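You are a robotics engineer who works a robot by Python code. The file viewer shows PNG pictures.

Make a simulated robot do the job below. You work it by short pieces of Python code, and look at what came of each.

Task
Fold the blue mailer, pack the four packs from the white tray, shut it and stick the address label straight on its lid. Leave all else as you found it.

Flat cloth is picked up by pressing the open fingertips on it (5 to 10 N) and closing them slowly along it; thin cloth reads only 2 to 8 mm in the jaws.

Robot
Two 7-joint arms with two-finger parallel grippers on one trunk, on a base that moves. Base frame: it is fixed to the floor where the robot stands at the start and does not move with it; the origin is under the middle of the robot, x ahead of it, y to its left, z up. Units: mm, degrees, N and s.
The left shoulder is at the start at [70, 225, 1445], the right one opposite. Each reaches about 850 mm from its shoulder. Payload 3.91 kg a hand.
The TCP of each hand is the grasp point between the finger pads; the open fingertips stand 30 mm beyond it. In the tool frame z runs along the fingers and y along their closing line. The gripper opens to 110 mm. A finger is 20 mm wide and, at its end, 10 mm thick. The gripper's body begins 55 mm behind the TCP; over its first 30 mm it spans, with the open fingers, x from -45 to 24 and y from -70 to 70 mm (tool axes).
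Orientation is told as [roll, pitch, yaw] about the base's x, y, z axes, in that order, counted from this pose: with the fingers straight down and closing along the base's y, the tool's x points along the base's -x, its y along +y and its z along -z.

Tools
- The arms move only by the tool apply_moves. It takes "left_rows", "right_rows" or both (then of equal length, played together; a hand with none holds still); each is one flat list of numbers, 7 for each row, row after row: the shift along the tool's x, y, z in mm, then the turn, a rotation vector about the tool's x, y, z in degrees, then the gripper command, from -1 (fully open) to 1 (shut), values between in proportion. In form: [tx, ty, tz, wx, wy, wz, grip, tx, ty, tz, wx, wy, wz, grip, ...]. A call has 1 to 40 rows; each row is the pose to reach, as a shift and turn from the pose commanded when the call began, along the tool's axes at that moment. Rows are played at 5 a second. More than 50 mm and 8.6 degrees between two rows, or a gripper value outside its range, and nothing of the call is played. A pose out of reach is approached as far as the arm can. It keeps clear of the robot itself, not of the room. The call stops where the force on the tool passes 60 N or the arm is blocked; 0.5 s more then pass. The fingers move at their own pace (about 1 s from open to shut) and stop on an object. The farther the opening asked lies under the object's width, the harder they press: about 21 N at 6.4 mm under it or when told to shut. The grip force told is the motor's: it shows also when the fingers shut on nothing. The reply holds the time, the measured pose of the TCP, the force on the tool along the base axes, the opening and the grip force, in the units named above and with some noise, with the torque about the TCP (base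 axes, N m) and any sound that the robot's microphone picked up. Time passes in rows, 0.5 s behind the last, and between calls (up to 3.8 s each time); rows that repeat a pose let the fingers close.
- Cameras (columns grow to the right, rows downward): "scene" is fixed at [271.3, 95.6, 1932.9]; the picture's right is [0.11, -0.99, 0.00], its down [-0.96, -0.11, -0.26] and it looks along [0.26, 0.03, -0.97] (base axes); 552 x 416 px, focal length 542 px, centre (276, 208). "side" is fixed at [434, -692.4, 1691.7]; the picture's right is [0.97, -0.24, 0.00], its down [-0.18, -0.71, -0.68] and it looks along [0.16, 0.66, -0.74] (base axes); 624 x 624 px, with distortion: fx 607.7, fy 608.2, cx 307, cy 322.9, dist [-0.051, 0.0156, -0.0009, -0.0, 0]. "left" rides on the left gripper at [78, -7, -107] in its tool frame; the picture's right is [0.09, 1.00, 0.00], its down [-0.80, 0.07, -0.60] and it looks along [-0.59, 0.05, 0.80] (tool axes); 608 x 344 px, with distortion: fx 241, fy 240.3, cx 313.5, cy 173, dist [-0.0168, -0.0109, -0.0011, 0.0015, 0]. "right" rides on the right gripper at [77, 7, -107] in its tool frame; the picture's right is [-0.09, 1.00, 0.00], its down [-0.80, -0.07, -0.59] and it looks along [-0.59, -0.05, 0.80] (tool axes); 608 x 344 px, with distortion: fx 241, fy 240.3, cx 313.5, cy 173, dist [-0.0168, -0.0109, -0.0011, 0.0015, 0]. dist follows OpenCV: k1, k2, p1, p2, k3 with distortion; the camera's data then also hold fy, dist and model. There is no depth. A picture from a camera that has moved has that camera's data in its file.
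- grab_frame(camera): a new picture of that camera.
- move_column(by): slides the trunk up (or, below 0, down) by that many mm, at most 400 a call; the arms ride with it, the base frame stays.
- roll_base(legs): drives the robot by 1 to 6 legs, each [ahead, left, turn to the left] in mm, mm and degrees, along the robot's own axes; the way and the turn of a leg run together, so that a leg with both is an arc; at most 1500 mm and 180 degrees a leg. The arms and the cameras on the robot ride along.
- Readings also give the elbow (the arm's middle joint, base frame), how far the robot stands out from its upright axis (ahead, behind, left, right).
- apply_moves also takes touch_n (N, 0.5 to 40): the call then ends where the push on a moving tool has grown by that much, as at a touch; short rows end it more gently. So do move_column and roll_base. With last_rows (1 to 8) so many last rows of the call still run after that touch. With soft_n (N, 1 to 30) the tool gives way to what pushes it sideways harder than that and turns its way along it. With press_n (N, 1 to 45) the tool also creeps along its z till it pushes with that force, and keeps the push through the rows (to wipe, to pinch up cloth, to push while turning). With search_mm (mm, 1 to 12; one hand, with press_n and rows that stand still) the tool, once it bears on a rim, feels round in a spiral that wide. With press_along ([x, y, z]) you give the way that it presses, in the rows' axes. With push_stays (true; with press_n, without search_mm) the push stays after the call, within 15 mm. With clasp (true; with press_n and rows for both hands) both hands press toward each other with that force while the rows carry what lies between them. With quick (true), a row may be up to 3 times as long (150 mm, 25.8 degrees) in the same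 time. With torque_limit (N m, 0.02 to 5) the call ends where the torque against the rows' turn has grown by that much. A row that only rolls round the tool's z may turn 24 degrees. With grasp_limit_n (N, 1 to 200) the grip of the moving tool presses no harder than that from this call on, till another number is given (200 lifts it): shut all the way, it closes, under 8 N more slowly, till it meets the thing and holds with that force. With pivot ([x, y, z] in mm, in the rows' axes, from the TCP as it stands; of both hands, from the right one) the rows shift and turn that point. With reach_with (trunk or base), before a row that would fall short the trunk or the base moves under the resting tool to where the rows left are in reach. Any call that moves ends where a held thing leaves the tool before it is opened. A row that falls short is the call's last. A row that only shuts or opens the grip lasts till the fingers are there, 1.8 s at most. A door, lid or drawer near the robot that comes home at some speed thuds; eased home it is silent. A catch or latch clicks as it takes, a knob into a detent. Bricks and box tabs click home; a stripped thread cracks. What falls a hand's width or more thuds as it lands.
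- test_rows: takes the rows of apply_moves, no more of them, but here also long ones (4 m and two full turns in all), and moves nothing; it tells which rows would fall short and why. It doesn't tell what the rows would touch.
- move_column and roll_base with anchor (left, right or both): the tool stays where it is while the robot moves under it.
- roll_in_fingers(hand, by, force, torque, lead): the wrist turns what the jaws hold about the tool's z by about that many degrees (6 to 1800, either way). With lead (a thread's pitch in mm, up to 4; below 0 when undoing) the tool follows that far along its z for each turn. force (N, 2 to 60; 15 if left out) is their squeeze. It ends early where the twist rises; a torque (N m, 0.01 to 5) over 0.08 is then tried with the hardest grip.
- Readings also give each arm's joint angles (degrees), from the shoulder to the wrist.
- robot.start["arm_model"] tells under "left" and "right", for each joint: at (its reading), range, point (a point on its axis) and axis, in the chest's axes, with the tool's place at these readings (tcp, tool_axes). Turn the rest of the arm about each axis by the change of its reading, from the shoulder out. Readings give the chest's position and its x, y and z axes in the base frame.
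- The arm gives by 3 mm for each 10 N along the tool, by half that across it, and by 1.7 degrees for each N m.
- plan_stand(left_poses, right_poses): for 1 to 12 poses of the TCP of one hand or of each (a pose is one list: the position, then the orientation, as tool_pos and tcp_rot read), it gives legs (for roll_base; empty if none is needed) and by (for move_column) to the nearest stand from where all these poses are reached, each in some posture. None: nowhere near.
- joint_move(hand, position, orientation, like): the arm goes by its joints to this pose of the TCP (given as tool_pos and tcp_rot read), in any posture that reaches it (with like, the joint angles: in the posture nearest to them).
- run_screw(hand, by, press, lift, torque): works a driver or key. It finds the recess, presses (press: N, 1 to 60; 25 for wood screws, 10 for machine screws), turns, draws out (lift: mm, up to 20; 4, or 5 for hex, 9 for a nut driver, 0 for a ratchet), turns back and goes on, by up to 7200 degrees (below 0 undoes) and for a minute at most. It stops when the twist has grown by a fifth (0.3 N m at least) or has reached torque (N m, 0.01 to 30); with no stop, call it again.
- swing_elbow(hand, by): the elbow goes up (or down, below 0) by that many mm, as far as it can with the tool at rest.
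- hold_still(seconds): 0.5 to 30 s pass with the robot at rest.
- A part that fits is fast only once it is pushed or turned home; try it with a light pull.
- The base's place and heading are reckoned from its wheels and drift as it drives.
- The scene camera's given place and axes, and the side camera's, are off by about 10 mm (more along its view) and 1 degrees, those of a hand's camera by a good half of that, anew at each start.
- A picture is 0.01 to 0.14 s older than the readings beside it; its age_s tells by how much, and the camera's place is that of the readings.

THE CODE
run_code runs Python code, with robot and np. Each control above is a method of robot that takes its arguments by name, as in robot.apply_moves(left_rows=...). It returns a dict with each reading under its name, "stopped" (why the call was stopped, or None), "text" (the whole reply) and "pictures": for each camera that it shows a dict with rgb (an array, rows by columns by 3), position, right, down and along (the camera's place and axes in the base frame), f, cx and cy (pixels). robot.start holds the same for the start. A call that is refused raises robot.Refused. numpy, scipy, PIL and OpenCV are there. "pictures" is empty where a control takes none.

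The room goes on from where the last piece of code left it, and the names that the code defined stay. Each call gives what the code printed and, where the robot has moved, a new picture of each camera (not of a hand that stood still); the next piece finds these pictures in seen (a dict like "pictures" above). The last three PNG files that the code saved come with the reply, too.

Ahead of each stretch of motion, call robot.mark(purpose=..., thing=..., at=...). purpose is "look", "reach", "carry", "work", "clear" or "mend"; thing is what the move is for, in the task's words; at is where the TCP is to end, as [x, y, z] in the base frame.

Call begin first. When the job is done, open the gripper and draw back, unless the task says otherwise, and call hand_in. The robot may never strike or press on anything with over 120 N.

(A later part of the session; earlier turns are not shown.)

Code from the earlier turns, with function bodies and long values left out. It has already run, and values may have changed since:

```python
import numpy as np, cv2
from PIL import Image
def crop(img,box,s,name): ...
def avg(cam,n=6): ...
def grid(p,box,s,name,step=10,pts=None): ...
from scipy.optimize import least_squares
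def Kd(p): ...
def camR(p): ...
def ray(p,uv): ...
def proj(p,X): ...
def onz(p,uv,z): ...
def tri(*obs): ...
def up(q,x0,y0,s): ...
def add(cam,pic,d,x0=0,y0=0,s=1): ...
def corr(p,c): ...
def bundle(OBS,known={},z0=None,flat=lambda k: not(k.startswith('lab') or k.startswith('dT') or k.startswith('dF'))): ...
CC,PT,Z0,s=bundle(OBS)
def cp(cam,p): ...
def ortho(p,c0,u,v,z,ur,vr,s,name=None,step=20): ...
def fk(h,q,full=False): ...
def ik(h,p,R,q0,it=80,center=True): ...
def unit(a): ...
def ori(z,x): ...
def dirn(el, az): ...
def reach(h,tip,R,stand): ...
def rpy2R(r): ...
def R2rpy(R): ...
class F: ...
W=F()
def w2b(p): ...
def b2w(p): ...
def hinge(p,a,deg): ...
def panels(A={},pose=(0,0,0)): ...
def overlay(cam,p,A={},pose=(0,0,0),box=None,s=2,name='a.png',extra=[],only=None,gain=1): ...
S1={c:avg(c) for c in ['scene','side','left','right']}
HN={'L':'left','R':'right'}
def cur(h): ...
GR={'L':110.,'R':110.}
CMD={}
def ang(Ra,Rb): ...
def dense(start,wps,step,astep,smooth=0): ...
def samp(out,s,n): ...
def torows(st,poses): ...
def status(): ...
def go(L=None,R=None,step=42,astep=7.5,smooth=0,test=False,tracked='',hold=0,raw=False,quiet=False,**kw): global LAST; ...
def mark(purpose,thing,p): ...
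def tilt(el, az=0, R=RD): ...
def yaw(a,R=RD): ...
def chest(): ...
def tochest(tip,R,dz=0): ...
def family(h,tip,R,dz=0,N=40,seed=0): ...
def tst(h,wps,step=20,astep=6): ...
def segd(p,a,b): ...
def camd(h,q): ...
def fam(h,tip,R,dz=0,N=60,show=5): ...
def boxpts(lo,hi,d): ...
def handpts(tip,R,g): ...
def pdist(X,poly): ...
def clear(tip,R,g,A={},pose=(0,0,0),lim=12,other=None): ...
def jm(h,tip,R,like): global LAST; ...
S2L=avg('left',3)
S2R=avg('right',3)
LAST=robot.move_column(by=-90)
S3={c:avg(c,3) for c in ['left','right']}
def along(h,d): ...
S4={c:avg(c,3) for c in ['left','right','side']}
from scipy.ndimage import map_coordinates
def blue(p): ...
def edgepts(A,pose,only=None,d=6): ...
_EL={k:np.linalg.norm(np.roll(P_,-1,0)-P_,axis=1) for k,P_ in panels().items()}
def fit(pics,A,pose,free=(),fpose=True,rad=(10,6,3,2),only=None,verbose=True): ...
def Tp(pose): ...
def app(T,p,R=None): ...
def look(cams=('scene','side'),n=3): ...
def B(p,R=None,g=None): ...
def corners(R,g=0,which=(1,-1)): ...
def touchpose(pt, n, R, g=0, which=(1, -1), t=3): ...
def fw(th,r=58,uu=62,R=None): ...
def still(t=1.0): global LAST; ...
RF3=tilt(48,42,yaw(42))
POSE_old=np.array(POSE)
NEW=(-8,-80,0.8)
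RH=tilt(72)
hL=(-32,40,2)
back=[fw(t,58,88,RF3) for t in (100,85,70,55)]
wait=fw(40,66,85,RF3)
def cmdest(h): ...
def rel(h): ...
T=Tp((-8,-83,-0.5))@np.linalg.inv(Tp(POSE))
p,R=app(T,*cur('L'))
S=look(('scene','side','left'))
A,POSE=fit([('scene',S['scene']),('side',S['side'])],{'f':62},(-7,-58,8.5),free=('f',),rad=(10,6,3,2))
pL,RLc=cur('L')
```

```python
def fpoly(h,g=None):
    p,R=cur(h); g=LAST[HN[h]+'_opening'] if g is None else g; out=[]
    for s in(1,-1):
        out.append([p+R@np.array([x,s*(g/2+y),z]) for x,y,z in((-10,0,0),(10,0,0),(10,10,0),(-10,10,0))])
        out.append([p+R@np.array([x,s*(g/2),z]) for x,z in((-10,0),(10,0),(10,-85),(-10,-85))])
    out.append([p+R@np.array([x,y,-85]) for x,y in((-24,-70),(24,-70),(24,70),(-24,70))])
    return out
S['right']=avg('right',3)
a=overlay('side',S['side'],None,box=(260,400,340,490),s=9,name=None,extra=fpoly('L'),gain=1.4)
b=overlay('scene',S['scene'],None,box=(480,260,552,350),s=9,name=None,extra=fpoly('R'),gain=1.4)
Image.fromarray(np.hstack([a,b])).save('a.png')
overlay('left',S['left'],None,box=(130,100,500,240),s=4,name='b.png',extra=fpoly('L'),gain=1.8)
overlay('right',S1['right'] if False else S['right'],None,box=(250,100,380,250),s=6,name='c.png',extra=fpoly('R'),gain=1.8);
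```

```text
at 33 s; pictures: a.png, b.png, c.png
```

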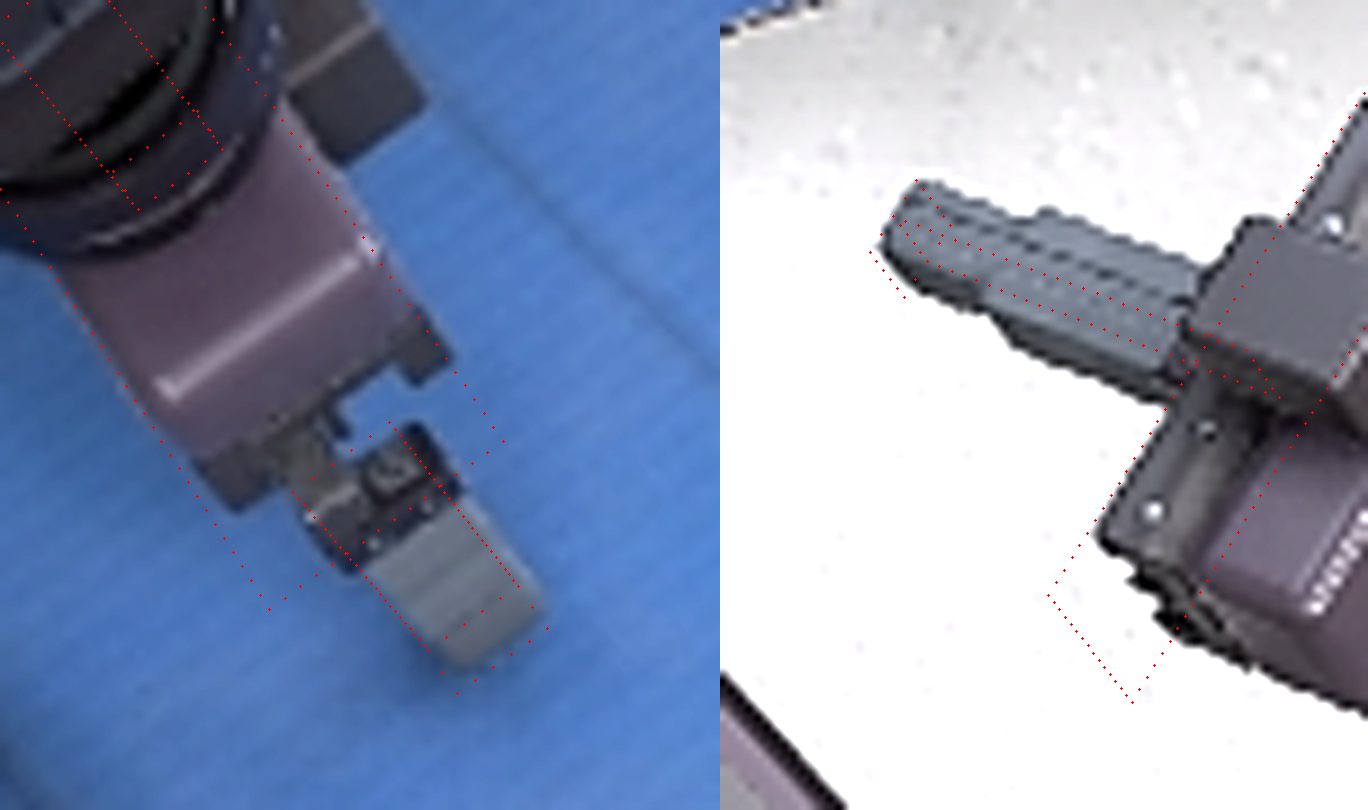

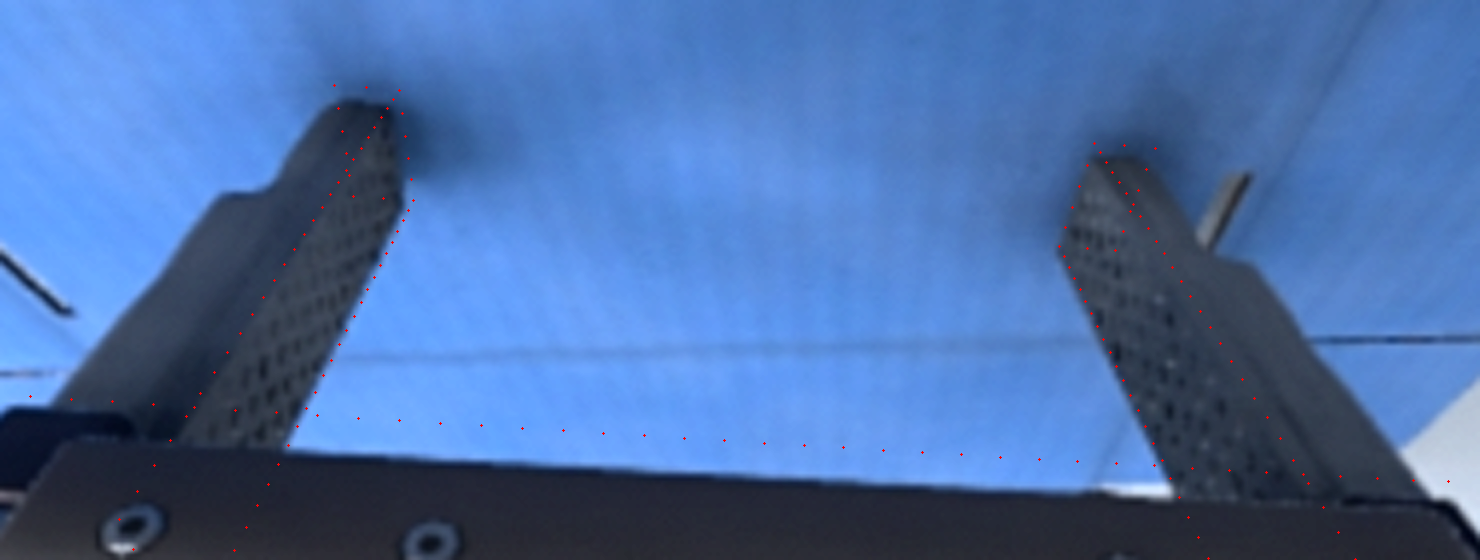

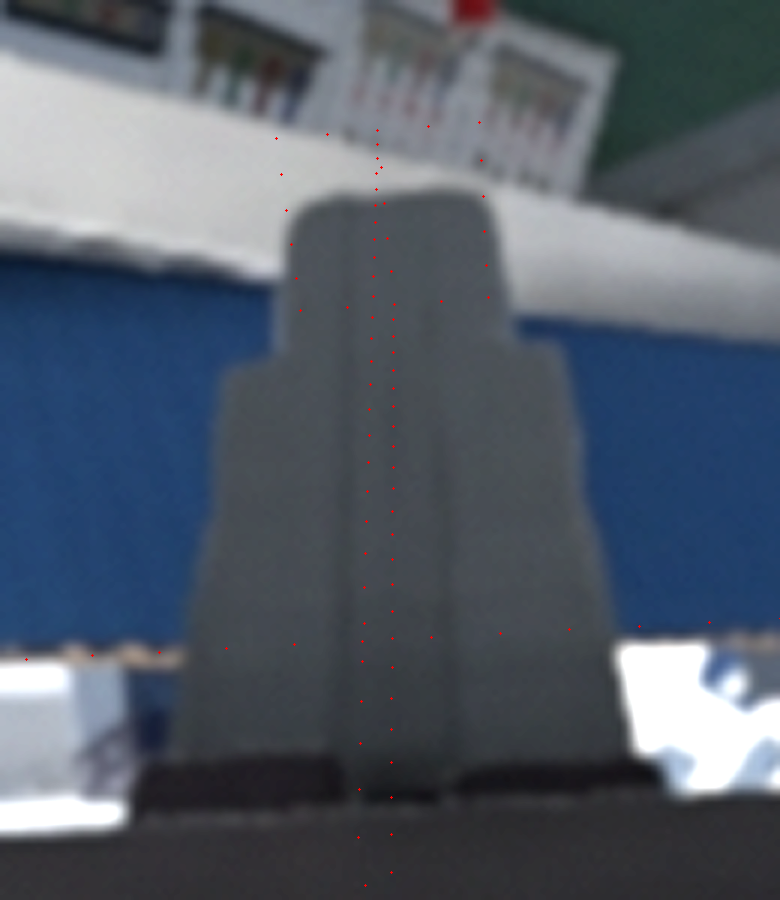

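```python
def match(q,p,A,pose,r,only=None):
    Bm=blue(p); X,T=edgepts(A,pose,only)
    c=(w2b(X)-q['position'])@camR(q).T; ok=(c[:,2]>20)&((c[:,0]**2+c[:,1]**2)<2.0*c[:,2]**2)
    a=proj(q,w2b(X)); t=proj(q,w2b(X+T))-a; t/=np.linalg.norm(t,axis=1)[:,None]+1e-9; n=np.c_[-t[:,1],t[:,0]]
    ok&=(a[:,0]>3)&(a[:,1]>3)&(a[:,0]<Bm.shape[1]-4)&(a[:,1]<Bm.shape[0]-4)
    s=np.arange(-r-2,r+2.01,.25); co=[a[:,1,None]+n[:,1,None]*s,a[:,0,None]+n[:,0,None]*s]; pr=map_coordinates(Bm,co,order=1,mode='nearest')
    br=map_coordinates(p['rgb'].astype(np.float32).mean(-1),co,order=1,mode='nearest')
    g=pr[:,12:]-pr[:,:-12]; sm=s[6:-6]; hi=np.maximum(pr[:,12:],pr[:,:-12]); lo=np.minimum(pr[:,12:],pr[:,:-12])
    G=np.abs(g)*(hi>0.14)*(lo<0.1); j=G.argmax(1); gm=G.max(1); ok&=gm>0.08
    ok&=np.where(pr[:,0]<pr[:,-1],br[:,0],br[:,-1])>85
    wv=np.clip(G-0.7*gm[:,None],0,None)*(np.abs(sm[None]-sm[j][:,None])<2); off=(wv*sm).sum(1)/(wv.sum(1)+1e-9)
    return X[ok],(a+n*off[:,None])[ok],n[ok]
P0=(-0.5,-0.6,0.2)
sets=[('left',S1['left'],P0),('left',S2L,P0),('left',S3['left'],P0),('left',S4['left'],(-20.2,14.95,4.44)),('left',S['left'],tuple(POSE)),('right',S1['right'],P0),('right',S2R,P0)]
def toolcam(cam,c):
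    p=dict(S['left'] if cam=='left' else S['right']); n=cam; R=rpy2R(LAST[n+'_tcp_rot']); o=np.array(LAST[n+'_tool_pos']); return corr(p,c),o,R
grid(S1['right'],(180,110,460,200),5,'a.png'); grid(S1['left'],(180,110,460,200),5,'b.png'); grid(S['left'],(0,0,608,220),2.4,'c.png')
```

```text
at 33 s; pictures: a.png, b.png, c.png
```

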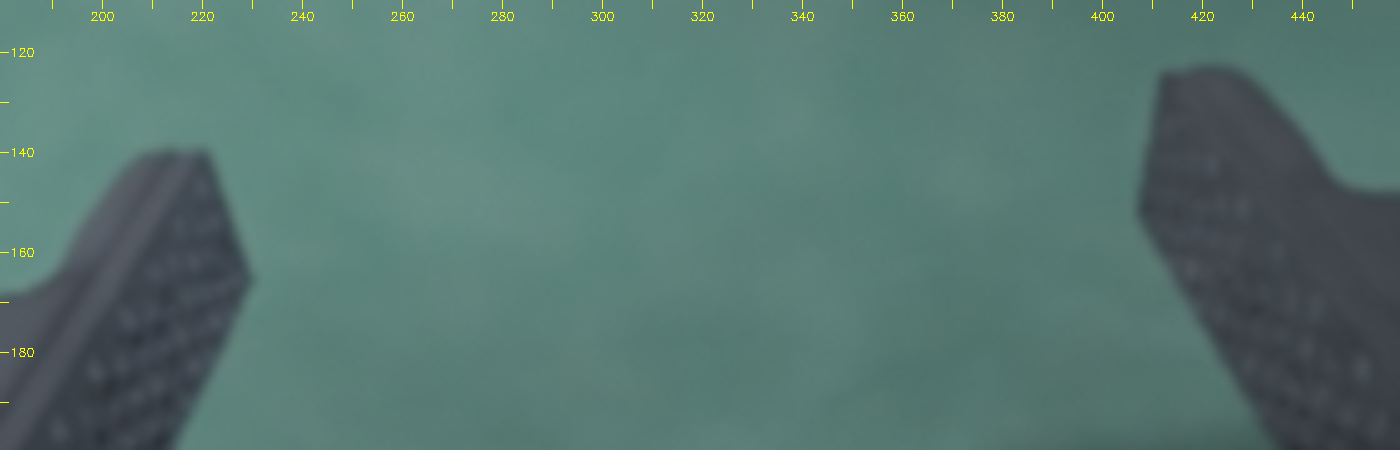

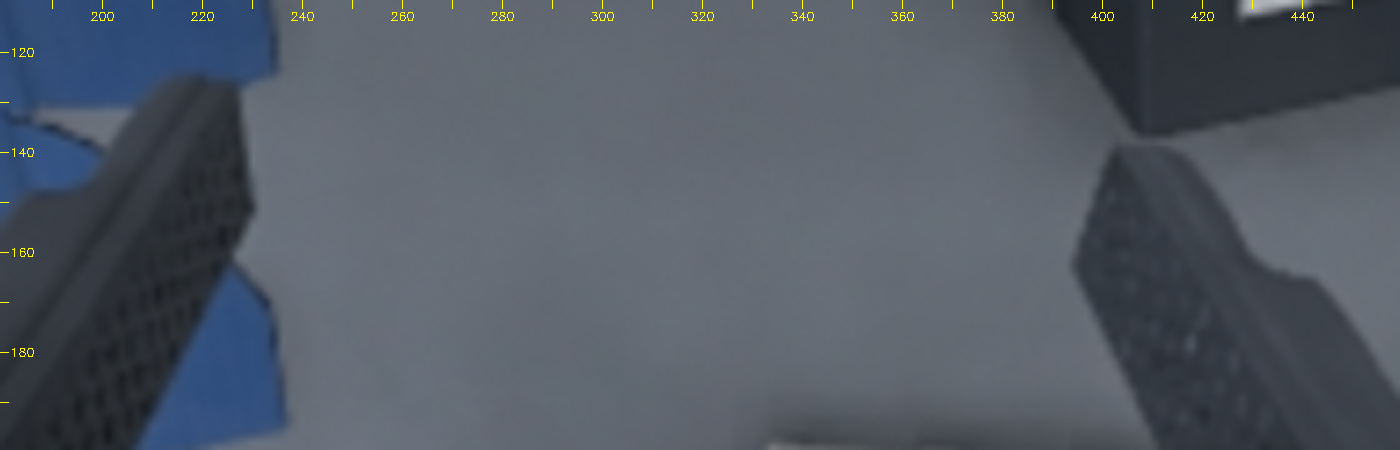

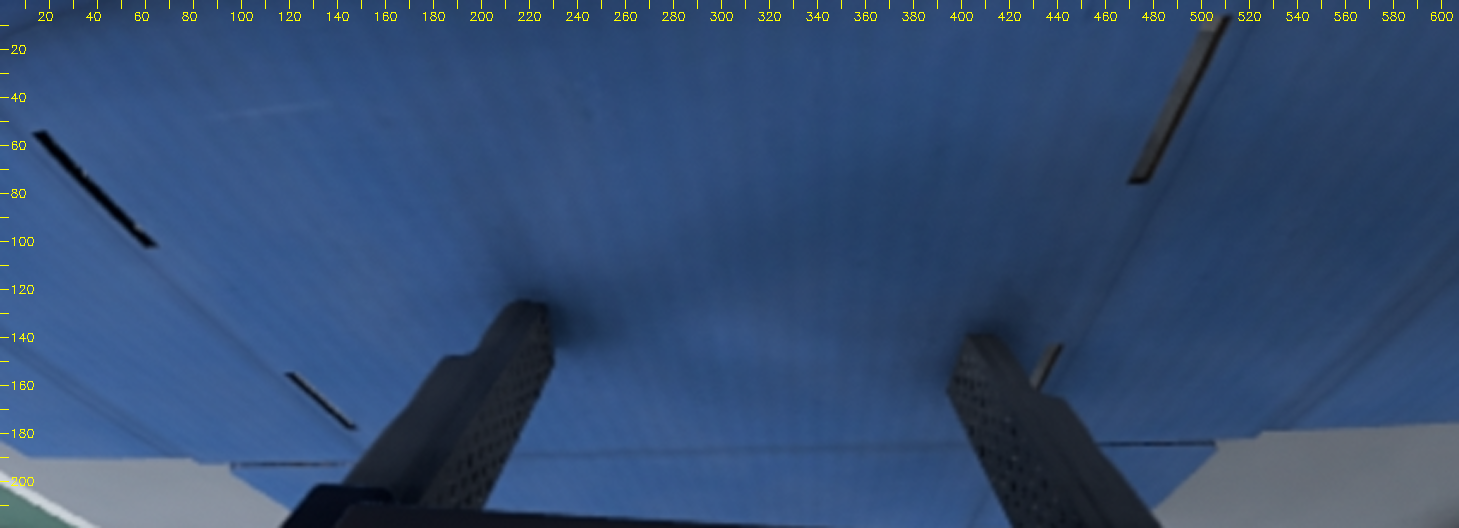

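```python
def toolpic(cam):
    p=dict(S[cam]); R=rpy2R(LAST[cam+'_tcp_rot']); o=np.array(LAST[cam+'_tool_pos'])
    p['position']=R.T@(p['position']-o)
    for k in('right','down','along'): p[k]=R.T@p[k]
    return p
TP={c:toolpic(c) for c in('left','right')}; print({c:TP[c]['position'] for c in TP})
FO={'right':[((10,-55,30),(208,149)),((-10,-55,30),(255,280)),((10,55,30),(1160,73)),((-10,55,30),(1137,212))],'left':[((10,-54.85,30),(240,82)),((-10,-54.85,30),(256,210)),((10,54.85,30),(1116,144)),((-10,54.85,30),(1072,264))]}
slots=[((114.3,-56,0),(39,132)),((114.3,-24,0),(152,247)),((114.3,24,0),(290,373)),((114.3,56,0),(351,429)),((-114.3,-56,0),(1217,15)),((-114.3,-24,0),(1137,184)),((-114.3,24,0),(1057,344))]
x=np.r_[CC['left'],np.zeros(6),0,0,0,0,9.5,30,1.]
def unp(x):
    T=Tp((x[12],x[13],x[15])); T[2,3]=x[14]; return {'left':x[:6],'right':x[6:12]},T
for it in range(3):
    cc,T=unp(x); M=[]
    for cam,p,ps in sets:
        t=T@Tp(ps); ps2=(t[0,3],t[1,3],np.degrees(np.arctan2(t[1,0],t[0,0])))
        X,m,n=match(corr(p,cc[cam]),p,{'f':0 if ps==P0 else 60},ps2,(6,4,3)[it],only=None if ps==P0 else [k for k in _EL if 'f' not in k]); Ti=np.linalg.inv(Tp((x[12],x[13],x[15]))); M.append((cam,p,X@Ti[:3,:3].T+Ti[:3,3],m,n))
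    def res(x):
        cc,T=unp(x); r=[]
        for cam,p,X,m,n in M: r+=list(((proj(corr(p,cc[cam]),w2b((X*[x[18],x[18],1]-[0,0,0.7])@T[:3,:3].T+T[:3,3]))-m)*n).sum(1)/1.5)
        for cam in FO:
            for X,q in FO[cam]: r+=list((proj(corr(TP[cam],cc[cam]),[X[0]/10*x[16],X[1],x[17]])[0]-up(q,180,110,5))/0.4)
            r+=list(cc[cam]/np.array([4,4,6,.6,.6,.6]))
        for X,q in slots: r+=list((proj(corr(S['left'],cc['left']),w2b(app(T,app(Tp(POSE),X)*[x[18],x[18],1])))[0]-up(q,0,0,2.4))/0.7)
        r+=[(x[14]+1.3)/0.7,(x[16]-10)/1,(x[17]-30)/1,(x[18]-1)/0.01]
        return np.array(r)
    s=least_squares(res,x,loss='soft_l1',f_scale=1.0); x=s.x; print(np.round(x,3),[len(m[2]) for m in M],np.median(np.abs(s.fun)))
print(s.fun[-62:])
XC=x.copy()
```

```text
{'left': array([  75.02,   -7.24, -106.44]), 'right': array([  76.23,    6.46, -108.11])}
[ 0.03 -1.99 -1.63  0.09  0.    0.56 -1.46 -3.7  11.    0.06  0.21  0.13 -0.01 -1.69 -2.06 -0.28  9.33 29.    1.  ] [113, 168, 84, 65, 64, 108, 374] 0.6177207485393208
[ 0.39 -2.52 -1.45 -0.11 -0.11  0.62 -0.86 -4.18 11.31 -0.07  0.04  0.08  0.79 -1.55 -1.75 -0.36  9.31 29.14  1.  ] [116, 157, 73, 59, 62, 99, 366] 0.4803996649991833
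[ 0.45 -2.27 -1.41 -0.08 -0.12  0.58 -0.79 -4.24 11.15 -0.11  0.01  0.11  0.95 -1.33 -1.63 -0.33  9.32 28.98  1.  ] [112, 156, 73, 59, 51, 100, 350] 0.4513919115278806
[-0.69 -0.64 -0.55 -0.52 -0.55 -0.65 -0.64 -0.54 -0.54 -0.56  0.37 -0.35 -1.18 -1.87 -2.61 -3.17  1.84 -0.07  1.29 -1.28 -0.11 -0.23 -0.16  0.14
 -0.2  -1.06  1.86 -0.19  0.01  0.18 -2.29  0.68 -0.64  1.38 -0.79 -0.58  0.96  0.2   0.11 -0.57 -0.24 -0.14 -0.21  0.97 -0.35  0.31  1.85  1.68
  0.14  0.17  2.58  1.05  7.   -0.68  4.5   0.68  4.2  -0.85 -0.47 -0.68 -1.02 -0.26]
at 33 s; pictures: none, as the robot has not moved
```

```python
cc,T=unp(XC); CC.update(cc)
Wm=np.eye(4); Wm[:3,:3]=W.R; Wm[:3,3]=W.o; GFIX=Wm@T@np.linalg.inv(Wm); Wn=Wm@T; W.R=Wn[:3,:3]; W.o=Wn[:3,3]
def cp(cam,p):
    q=corr(p,CC[cam])
    if cam in('scene','side'):
        q['position']=GFIX[:3,:3]@q['position']+GFIX[:3,3]
        for k in('right','down','along'): q[k]=GFIX[:3,:3]@q[k]
    return q
fit([('scene',S['scene']),('side',S['side'])],A,POSE); fit([('left',S['left'])],A,POSE); status()
pL,RLc=cur('L'); p,R,_=B((-28,38,3),RH,110)
mark('mend','blue mailer base',p)
go(L=[(pL+[0,-1,8],),(p+[0,-1,8],R),(p+[0,0,2],R)],step=14,smooth=2,tracked=rel('L'))
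go(L=[(None,)],hold=3,press_n=30,press_along=along('L',(0,0,-1)),push_stays=True)
S=look(); A,POSE=fit([('scene',S['scene']),('side',S['side'])],{'f':62},POSE,free=('f',)); print(app(np.linalg.inv(Tp(POSE)),cur('L')[0]))
path=[fw(t,59,80,RF3) for t in (52,65,80,95,110,122,133,145)]
go(R=path,step=16,smooth=3,test=True);
```

```text
pose [ -7.72 -56.79   8.96] {} n [356, 378] med 0.27
pose [ -1.7  -56.73   8.87] {} n [102] med 0.84
L tip [-40.8 -44.3   3.4] z [ 0.    0.31 -0.95] x [-0.   -0.95 -0.31] F [-1.1  6.6 17.5] M [ 0.26  0.11 -0.06] open 109.9 gf 0.0 q [ 15  22 -52  92 -31 -70  84]
R tip [  77.7 -218.9   30.6] z [-0.46  0.48 -0.75] x [ 0.51 -0.54 -0.67] F [-0.3  1.  -0.3] M [0.01 0.02 0.03] open 0.0 gf 16.4 q [-42  37 -29 120  -1 -25   4]
t 32.9 stopped: None ["left joints allow a turn about the tool's z of: [350.0, -180.0]"]
L tip [-40.9 -29.    4.3] z [-0.04  0.28 -0.96] x [ 0.14 -0.95 -0.29] F [-0.1 -1.5  9.2] M [-0.07  0.05 -0.23] open 109.7 gf 0.2 q [ 15  17 -48  88 -30 -73  86]
R tip [  77.9 -220.1   31.1] z [-0.46  0.49 -0.75] x [ 0.51 -0.54 -0.67] F [ 0.1  0.2 -0.2] M [ 0.   -0.02  0.  ] open 0.0 gf 16.8 q [-42  37 -29 120  -1 -25   4]
t 33.9 stopped: None ["left joints allow a turn about the tool's z of: [360.0, -180.0]"]
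L tip [-40.9 -29.1   4.1] z [-0.04  0.29 -0.96] x [ 0.14 -0.95 -0.29] F [-3.6 -5.8 32.9] M [-0.24  0.19 -0.16] open 109.7 gf 0.1 q [ 15  17 -49  87 -29 -73  86]
R tip [  78.8 -221.4   31.4] z [-0.46  0.49 -0.74] x [ 0.51 -0.54 -0.67] F [-1.  -0.2 -0.5] M [-0.01  0.01  0.02] open 0.0 gf 16.6 q [-42  37 -29 120  -1 -24   4]
t 34.8 stopped: None ['left_mean force: [-5.56, 0.7, 24.49]', 'right_mean force: [0.14, -0.09, 0.07]', "left joints allow a turn about the tool's z of: [360.0, -170.0]"]
pose [ -6.43 -54.97   9.41] {'f': 59.3} n [361, 373] med 0.27
[-29.72  31.2    4.08]
rows 10 every row is in reach
at 35 s; pictures: scene, left, side
```

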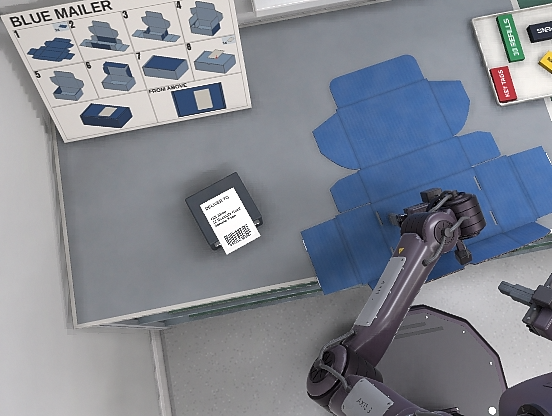

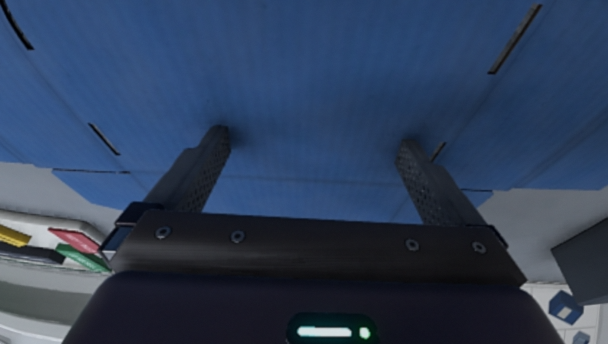

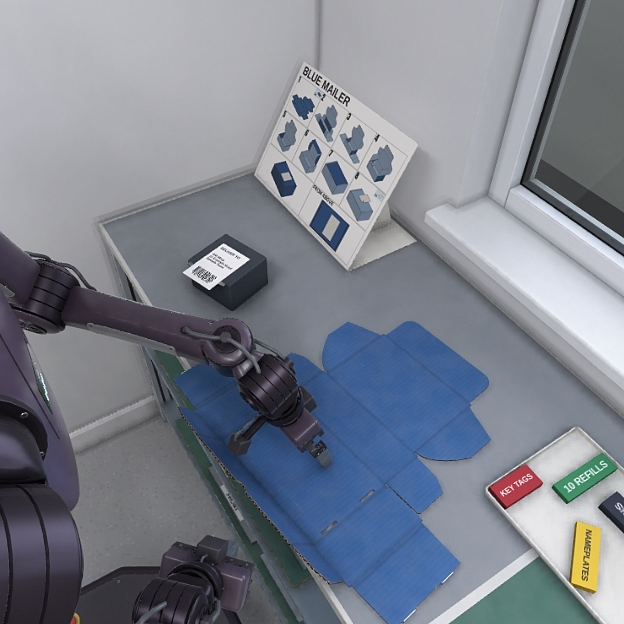

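```python
mark('work','blue mailer front wall',path[-1][0])
go(R=path,step=16,smooth=3)
S=look(('scene','side','right','left'))
A,POSE=fit([('scene',S['scene']),('side',S['side'])],{'f':140},POSE,free=('f',))
fit([('right',S['right'])],A,POSE,free=('f',),fpose=False)
overlay('side',S['side'],A,POSE,box=(150,290,540,624),s=3,name='a.png'); overlay('right',S['right'],A,POSE,name='b.png'); overlay('left',S['left'],A,POSE,name='c.png');
```

```text
L tip [-39.8 -28.6   4.3] z [-0.04  0.29 -0.96] x [ 0.15 -0.94 -0.29] F [-2.4 -1.4 28.3] M [-0.09  0.16  0.16] open 109.6 gf 0.2 q [ 15  17 -49  87 -29 -73  86]
R tip [ 77.7 -74.6  45. ] z [-0.53  0.41 -0.74] x [ 0.58 -0.46 -0.67] F [ 1.4 -6.   1.3] M [-0.13 -0.04  0.06] open 0.0 gf 17.2 q [-12  34 -26 107 -32 -28  22]
t 37.2 stopped: None ["right joints allow a turn about the tool's z of: [150.0, -220.0]"]
pose [ -5.42 -52.36  10.53] {'f': 178.8} n [340, 370] med 0.32
pose [ -5.42 -52.36  10.53] {'f': 170.0} n [225] med 1.07
at 37 s; pictures: scene, right, side, a.png, b.png, c.png
```

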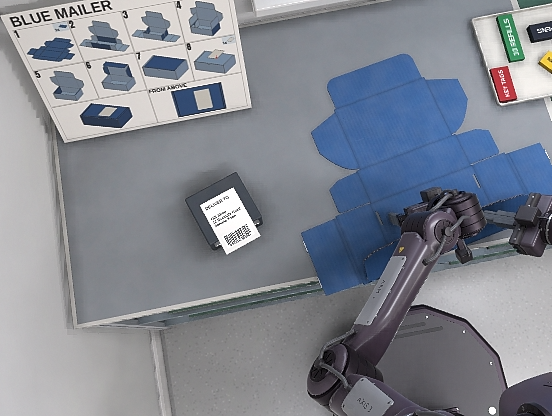

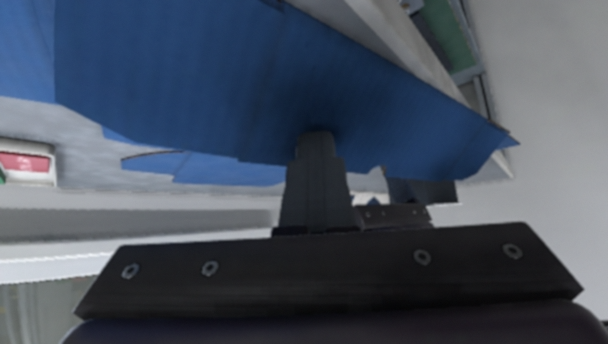

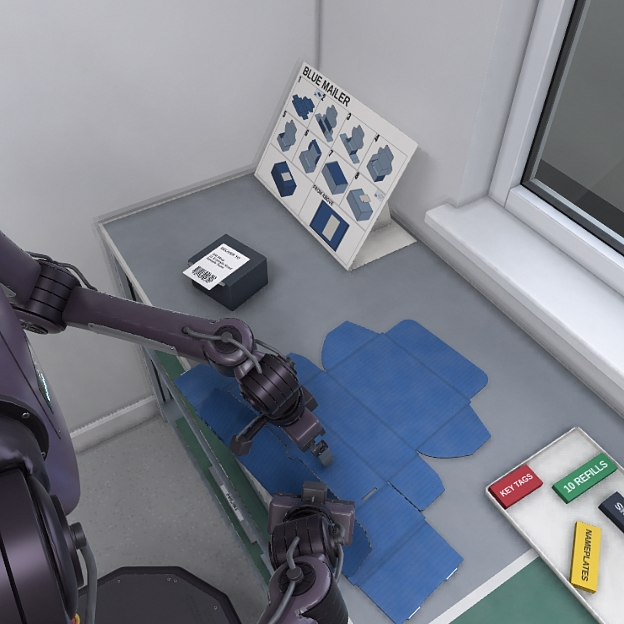

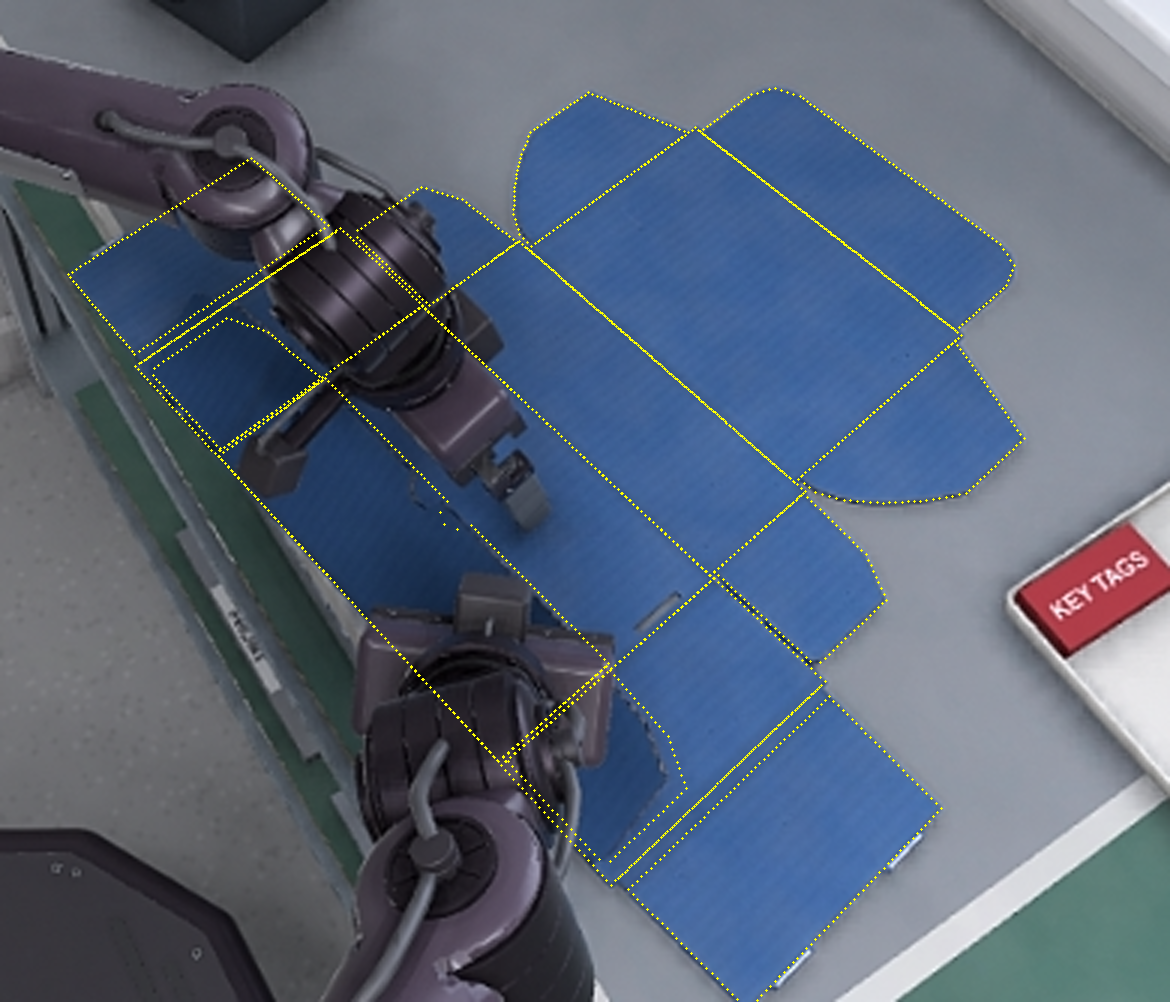

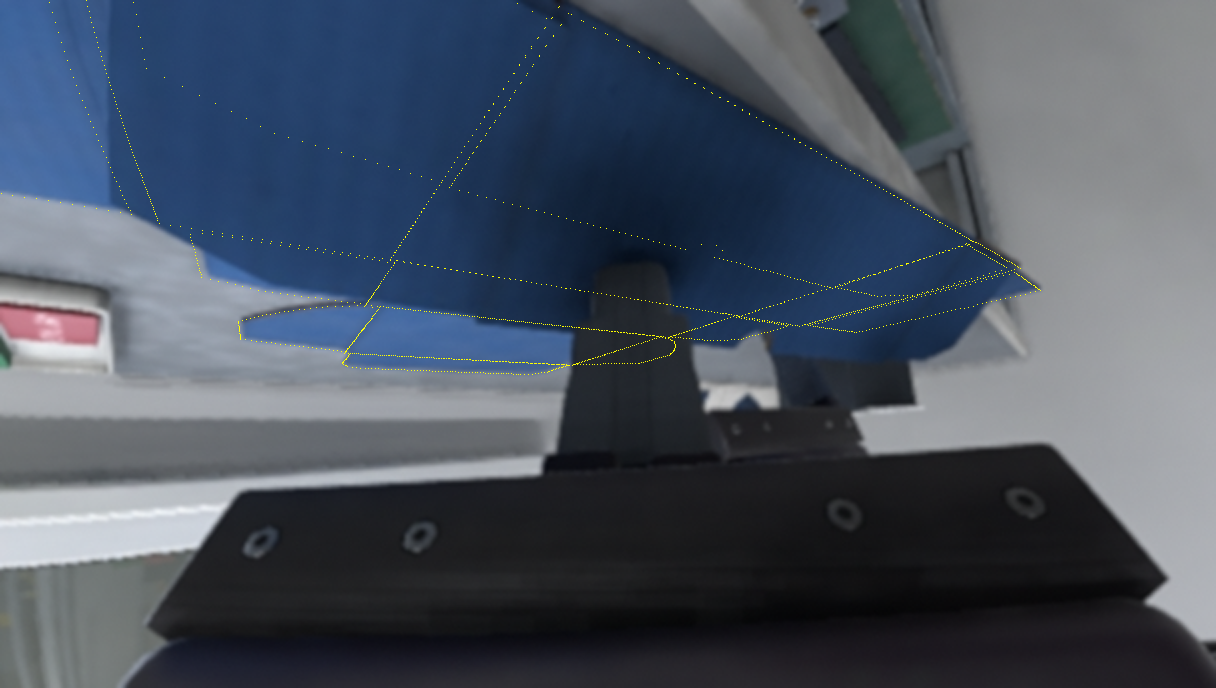

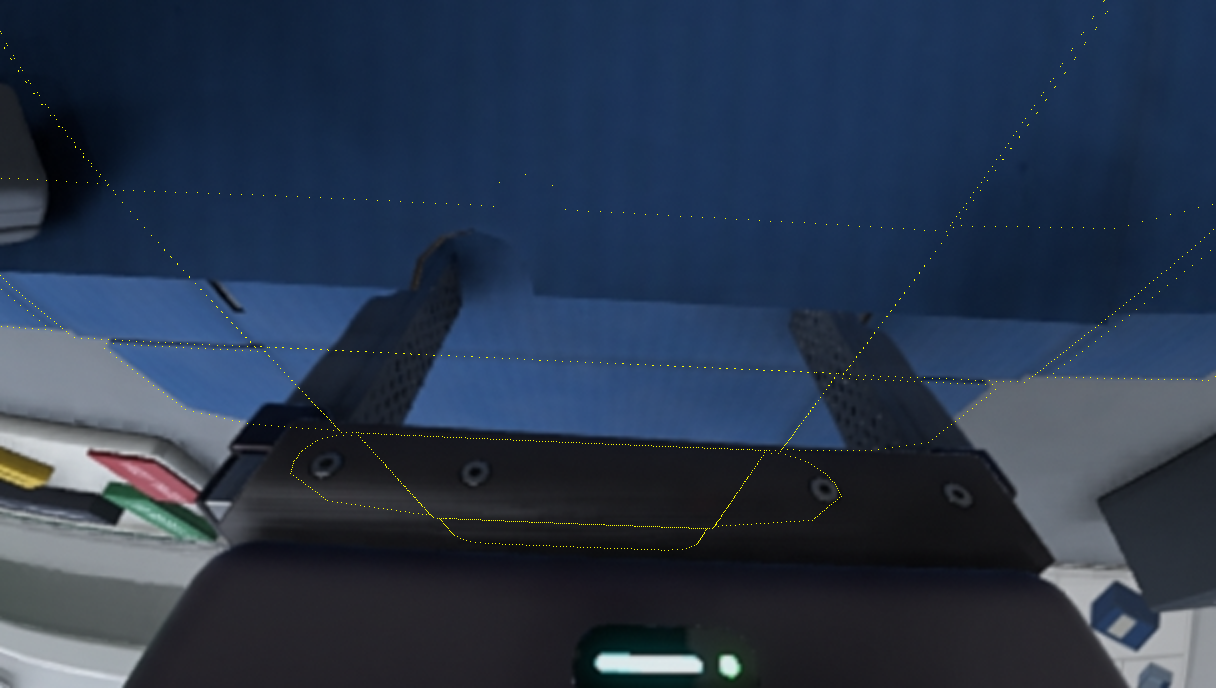

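```python
def angle_from(cam,p,uv,key,pt,A,rng=(0,180),seg=None):
    # angle of crease `key` for which flat-blank point pt (or segment pt..seg) of panel `key` falls on pixel uv
    q=cp(cam,p); o,d=ray(q,uv); o=b2w(o); d=W.R.T@d; best=[]
    F0=panels()[key]; 
    for a in np.arange(*rng,0.5):
        P_=panels({**A,key:a},POSE)[key]; Mx=np.linalg.lstsq(np.c_[F0[:,:2],np.ones(len(F0))],P_,rcond=None)[0]
        pts=np.linspace(pt,seg if seg else pt,60); X=np.c_[pts,np.ones(60)]@Mx
        best.append((np.linalg.norm(np.cross(X-o,d),axis=1).min(),a))
    return min(best)
for uv in ((100,273),(700,303),(1000,320)): print(angle_from('left',S['left'],up(uv,0,0,2),'f',(-118,-154.5),A,(100,175),seg=(118,-154.5)))
print(angle_from('side',S['side'],up((667,777),150,290,3),'f',(191,-137),A,(100,175)),angle_from('right',S['right'],up((110,205),0,0,2),'f',(191,-137),A,(100,175)),angle_from('right',S['right'],up((478,322),0,0,2),'f',(118,-154.5),A,(100,175)))
```

```text
(np.float64(0.09397911119955218), np.float64(140.5))
(np.float64(0.35365712054778), np.float64(127.0))
(np.float64(0.18680358195370383), np.float64(135.0))
(np.float64(1.553369600537718), np.float64(134.5)) (np.float64(1.901203770406414), np.float64(138.0)) (np.float64(1.6897376536830684), np.float64(136.5))
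at 37 s; pictures: none, as the robot has not moved
```

```python
A={'f':87}
def RC(el,az): return tilt(el,az,yaw(az))   # closing line level, camera on the low side
keys=[((201,122,-3),RC(90,85)),((135,122,5),RC(40,82)),((125,122,30),RC(28,82)),((110,90,62),RC(20,82)),((110,35,52),RC(20,82))]
for dz in (-100,-160):
    for p,R in keys: fam('R',*B(p,R)[:2],dz=dz,show=3,N=40)
    fam('L',*B((-30,-15,3),tilt(66))[:2],dz=dz,show=3,N=40)
```

```text
R [169.89 104.33  -3.  ] z [ 0.  0. -1.] x [1.  0.1 0. ] -100
      [ 62  17 -64  44 -82 -30  14] elbow [ 328. -296. -126.] j5 [ 594. -203. -171.] 136
      [  85   17 -119   56  -62   13   38] elbow [ 355. -293.  -34.] j5 [ 571. -156. -162.] 177
      [  29   -3  -11   66   27  -96 -111] elbow [ 230. -203. -250.] j5 [ 510. -147. -243.] 128
R [105.    92.27   5.  ] z [-0.77 -0.03 -0.64] x [ 0.64  0.03 -0.77] -100
      [ 56  17 -44  21 -81   8 -16] elbow [ 316. -297. -147.] j5 [ 581. -321. -251.] 172
      [ 58  22 -62  31 -74  23  -5] elbow [ 311. -318. -143.] j5 [ 580. -305. -239.] 182
      [  73   31 -113   55  -25   48   41] elbow [ 317. -365.  -83.] j5 [ 540. -284. -242.] 180
R [95.17 90.44 30.  ] z [-0.88 -0.04 -0.47] x [ 0.47  0.02 -0.88] -100
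      [ 62  16 -74  18 -76  47 -11] elbow [ 326. -290. -132.] j5 [ 587. -307. -248.] 189
      [ 61  17 -73  20 -76  46 -10] elbow [ 324. -296. -133.] j5 [ 586. -307. -248.] 189
      [ 58  -6  57  20  75 -97 170] elbow [ 326. -208. -148.] j5 [ 587. -244. -259.] 156
R [86.27 56.24 62.  ] z [-0.94 -0.04 -0.34] x [ 0.34  0.02 -0.94] -100
      [ 47  26 -44  41 -82  29  -9] elbow [ 276. -345. -175.] j5 [ 549. -339. -259.] 186
      [ 49  30 -54  46 -75  38  -3] elbow [ 274. -360. -166.] j5 [ 545. -330. -252.] 189
      [  67   41 -105   66  -13   57   46] elbow [ 281. -407.  -98.] j5 [ 497. -315. -260.] 173
R [96.33  2.16 52.  ] z [-0.94 -0.04 -0.34] x [ 0.34  0.02 -0.94] -100
      [ 31  32 -30  61 -82  22  -4] elbow [ 214. -374. -213.] j5 [ 492. -356. -275.] 182
      [ 36  39 -46  66 -70  34   3] elbow [ 218. -401. -188.] j5 [ 487. -344. -265.] 187
      [  68   49 -112   78   -5   52   48] elbow [ 257. -438.  -85.] j5 [ 445. -331. -272.] 175
L [-32.17 -72.59   3.  ] z [-0.07  0.4  -0.91] x [ 0.17 -0.9  -0.41] -100
      [ 13  11 -40 102 -82 -92 133] elbow [ 147.  270. -286.] j5 [ 355.   82. -230.] 151
      [ 11  22 -53 110 -17 -89  82] elbow [ 131.  323. -277.] j5 [ 295.   91. -251.] 119
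      [ 17  21 -70 108  47 -89  34] elbow [ 155.  318. -272.] j5 [ 254.   51. -273.] 74
R [169.89 104.33  -3.  ] z [ 0.  0. -1.] x [1.  0.1 0. ] -160
      [ 78  22 -87  56 -82  -8  28] elbow [ 344. -319.  -59.] j5 [ 588. -176. -101.] 161
      [  31   -6    3   74  -24 -106  -71] elbow [ 234. -195. -246.] j5 [ 516. -197. -196.] 86
      [  32    0  -16   72   33 -106 -114] elbow [ 241. -219. -243.] j5 [ 513. -145. -196.] 120
R [105.    92.27   5.  ] z [-0.77 -0.03 -0.64] x [ 0.64  0.03 -0.77] -160
      [ 54  26 -45  45 -82   9   1] elbow [ 296. -343. -149.] j5 [ 578. -320. -189.] 173
      [ 56  29 -54  48 -78  17   5] elbow [ 297. -354. -138.] j5 [ 576. -312. -183.] 179
      [  79   37 -109   65  -33   45   41] elbow [ 309. -391.  -53.] j5 [ 542. -287. -181.] 181
R [95.17 90.44 30.  ] z [-0.88 -0.04 -0.47] x [ 0.47  0.02 -0.88] -160
      [ 55  27 -48  41 -82  25  -3] elbow [ 299. -344. -145.] j5 [ 579. -332. -199.] 183
      [ 57  29 -58  45 -76  33   3] elbow [ 298. -357. -135.] j5 [ 575. -324. -194.] 187
      [  75   39 -106   64  -24   54   45] elbow [ 299. -400.  -66.] j5 [ 534. -307. -200.] 175
R [86.27 56.24 62.  ] z [-0.94 -0.04 -0.34] x [ 0.34  0.02 -0.94] -160
      [ 44  32 -37  58 -82  26   3] elbow [ 259. -371. -175.] j5 [ 542. -342. -201.] 184
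      [ 47  36 -47  61 -75  33   8] elbow [ 259. -387. -161.] j5 [ 538. -335. -195.] 187
      [  71   47 -101   75  -20   54   47] elbow [ 270. -431.  -71.] j5 [ 499. -319. -201.] 174
R [96.33  2.16 52.  ] z [-0.94 -0.04 -0.34] x [ 0.34  0.02 -0.94] -160
      [ 30  36 -26  74 -82  22   7] elbow [ 204. -394. -205.] j5 [ 487. -356. -215.] 182
      [ 35  44 -41  78 -70  32  13] elbow [ 207. -422. -176.] j5 [ 481. -346. -207.] 187
      [  68   56 -100   87  -20   49   44] elbow [ 235. -461.  -72.] j5 [ 450. -333. -210.] 178
L [-32.17 -72.59   3.  ] z [-0.07  0.4  -0.91] x [ 0.17 -0.9  -0.41] -160
      [   0   -6  -23  111  -81 -108  109] elbow [  85.  187. -297.] j5 [ 336.   92. -200.] 122
      [  7  15 -43 117 -25 -99  79] elbow [ 114.  292. -289.] j5 [ 297.   90. -204.] 108
      [  23   24  -71  116   41 -100   41] elbow [ 183.  331. -255.] j5 [ 264.   59. -223.] 71
at 37 s; pictures: none, as the robot has not moved
```

```python
def earpose(s,fb,psi,R,r=50,w=34,g=0):
    # s=+1 right/-1 left; fb=-1 front/+1 back; wall upright
    t=np.radians(psi); d=np.array([s*np.cos(t),-fb*np.sin(t),0]); n=np.array([-s*np.sin(t),-fb*np.cos(t),0])
    p=touchpose(np.array([s*118,fb*77,w])+r*d,n,R,t=2); p[2]=w; return B(p,R,g)
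p0=cur('R')[0]
back=[(p0+[0,-0.5,-2.5],)]+[fw(t,59,80,RF3) for t in (128,112,97,84)]
path=back+[B((125,-112,42),RC(54,52),0),earpose(1,-1,-12,RC(58,58))]+[earpose(1,-1,a,RC(60,60+a/7)) for a in (0,20,40,60,80,100,120,138)]
pL,RLc=cur('L')
for w_,a in zip(path[5:],(0,0,0,20,40,60,80,100,120,138)): print(np.round(w_[0]),clear(*w_,{'f':88,'efR':a},POSE,other=(pL,RLc,110)))
go(R=path,step=18,smooth=3,test=True);
```

```text
[ 138. -140.   42.] {'hands': 121.0}
[ 179. -122.   34.] {'fm-efR': 11.0, 'hands': 150.0}
[ 179. -112.   34.] {'fp-efR': 9.3, 'fm-efR': 0.3, 'hands': 144.0}
[174. -95.  34.] {'fp-efR': 7.5, 'fm-efR': 0.7, 'hands': 136.0}
[164. -81.  34.] {'fp-efR': 5.3, 'fm-efR': 1.0, 'hands': 124.0}
[151. -68.  34.] {'fp-efR': 2.8, 'fm-efR': 1.3, 'hands': 111.0}
[136. -51.  34.] {'fp-efR': 1.8, 'fm-efR': 3.3, 'hands': 94.0}
[119. -50.  34.] {'fp-efR': 2.2, 'fm-efR': 6.6, 'hands': 77.0}
[103. -58.  34.] {'fp-efR': 2.7, 'fm-efR': 9.5, 'hands': 61.0}
[ 92. -69.  34.] {'fp-efR': 3.0, 'fm-efR': 11.5, 'hands': 53.0}
rows 17 every row is in reach
at 37 s; pictures: scene, side
```

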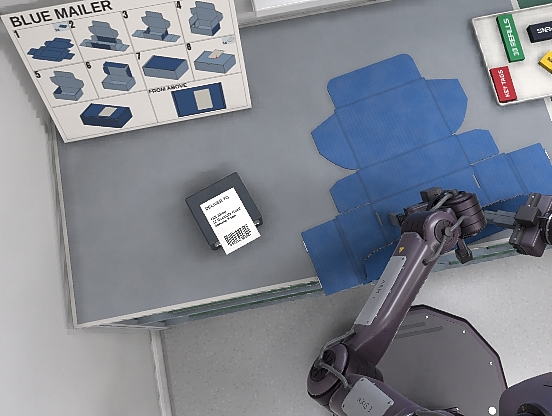

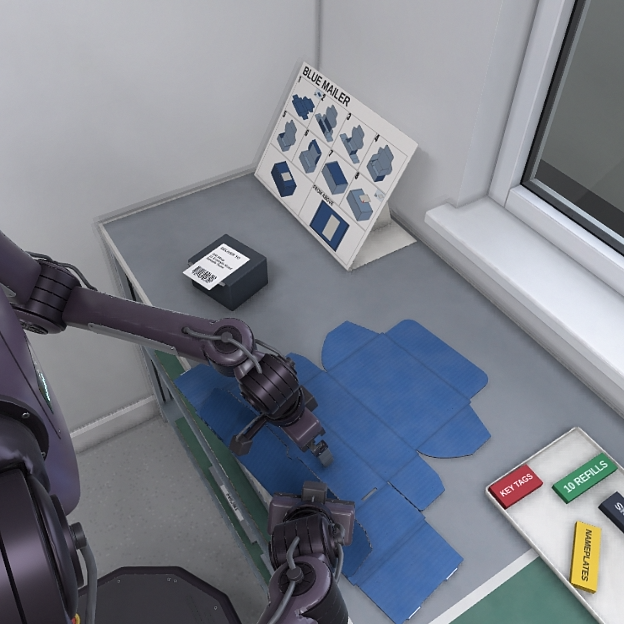

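```python
mark('reach','blue mailer right front ear',path[6][0])
go(R=path[:7],step=20,smooth=3)
S=look(('scene','side','right'))
A,POSE=fit([('scene',S['scene']),('side',S['side'])],{'f':88},POSE,free=('f',),rad=(4,3,2))
fit([('right',S['right'])],A,POSE,free=('f',),fpose=False,rad=(6,3,2))
overlay('side',S['side'],A,POSE,box=(150,290,540,624),s=3,name='a.png'); overlay('scene',S['scene'],A,POSE,box=(290,140,552,310),s=4,name='b.png');
```

```text
L tip [-39.9 -28.6   4.2] z [-0.05  0.29 -0.96] x [ 0.15 -0.94 -0.29] F [-1.5 -3.6 29.5] M [-0.18  0.1   0.21] open 109.6 gf 0.0 q [ 15  17 -49  87 -29 -73  86]
R tip [ 178.4 -119.4   33.5] z [-0.49  0.2  -0.85] x [ 0.79 -0.32 -0.53] F [-1.1 -0.2 -0.5] M [-0.02 -0.02  0.04] open 0.0 gf 17.3 q [-10  50 -22 106 -51 -19  23]
t 39.8 stopped: None ["right joints allow a turn about the tool's z of: [170.0, -210.0]"]
pose [ -5.38 -52.26  10.56] {'f': 90.4} n [329, 391] med 0.37
pose [ -5.38 -52.26  10.56] {'f': 73.9} n [348] med 1.48
at 40 s; pictures: scene, right, side, a.png, b.png
```

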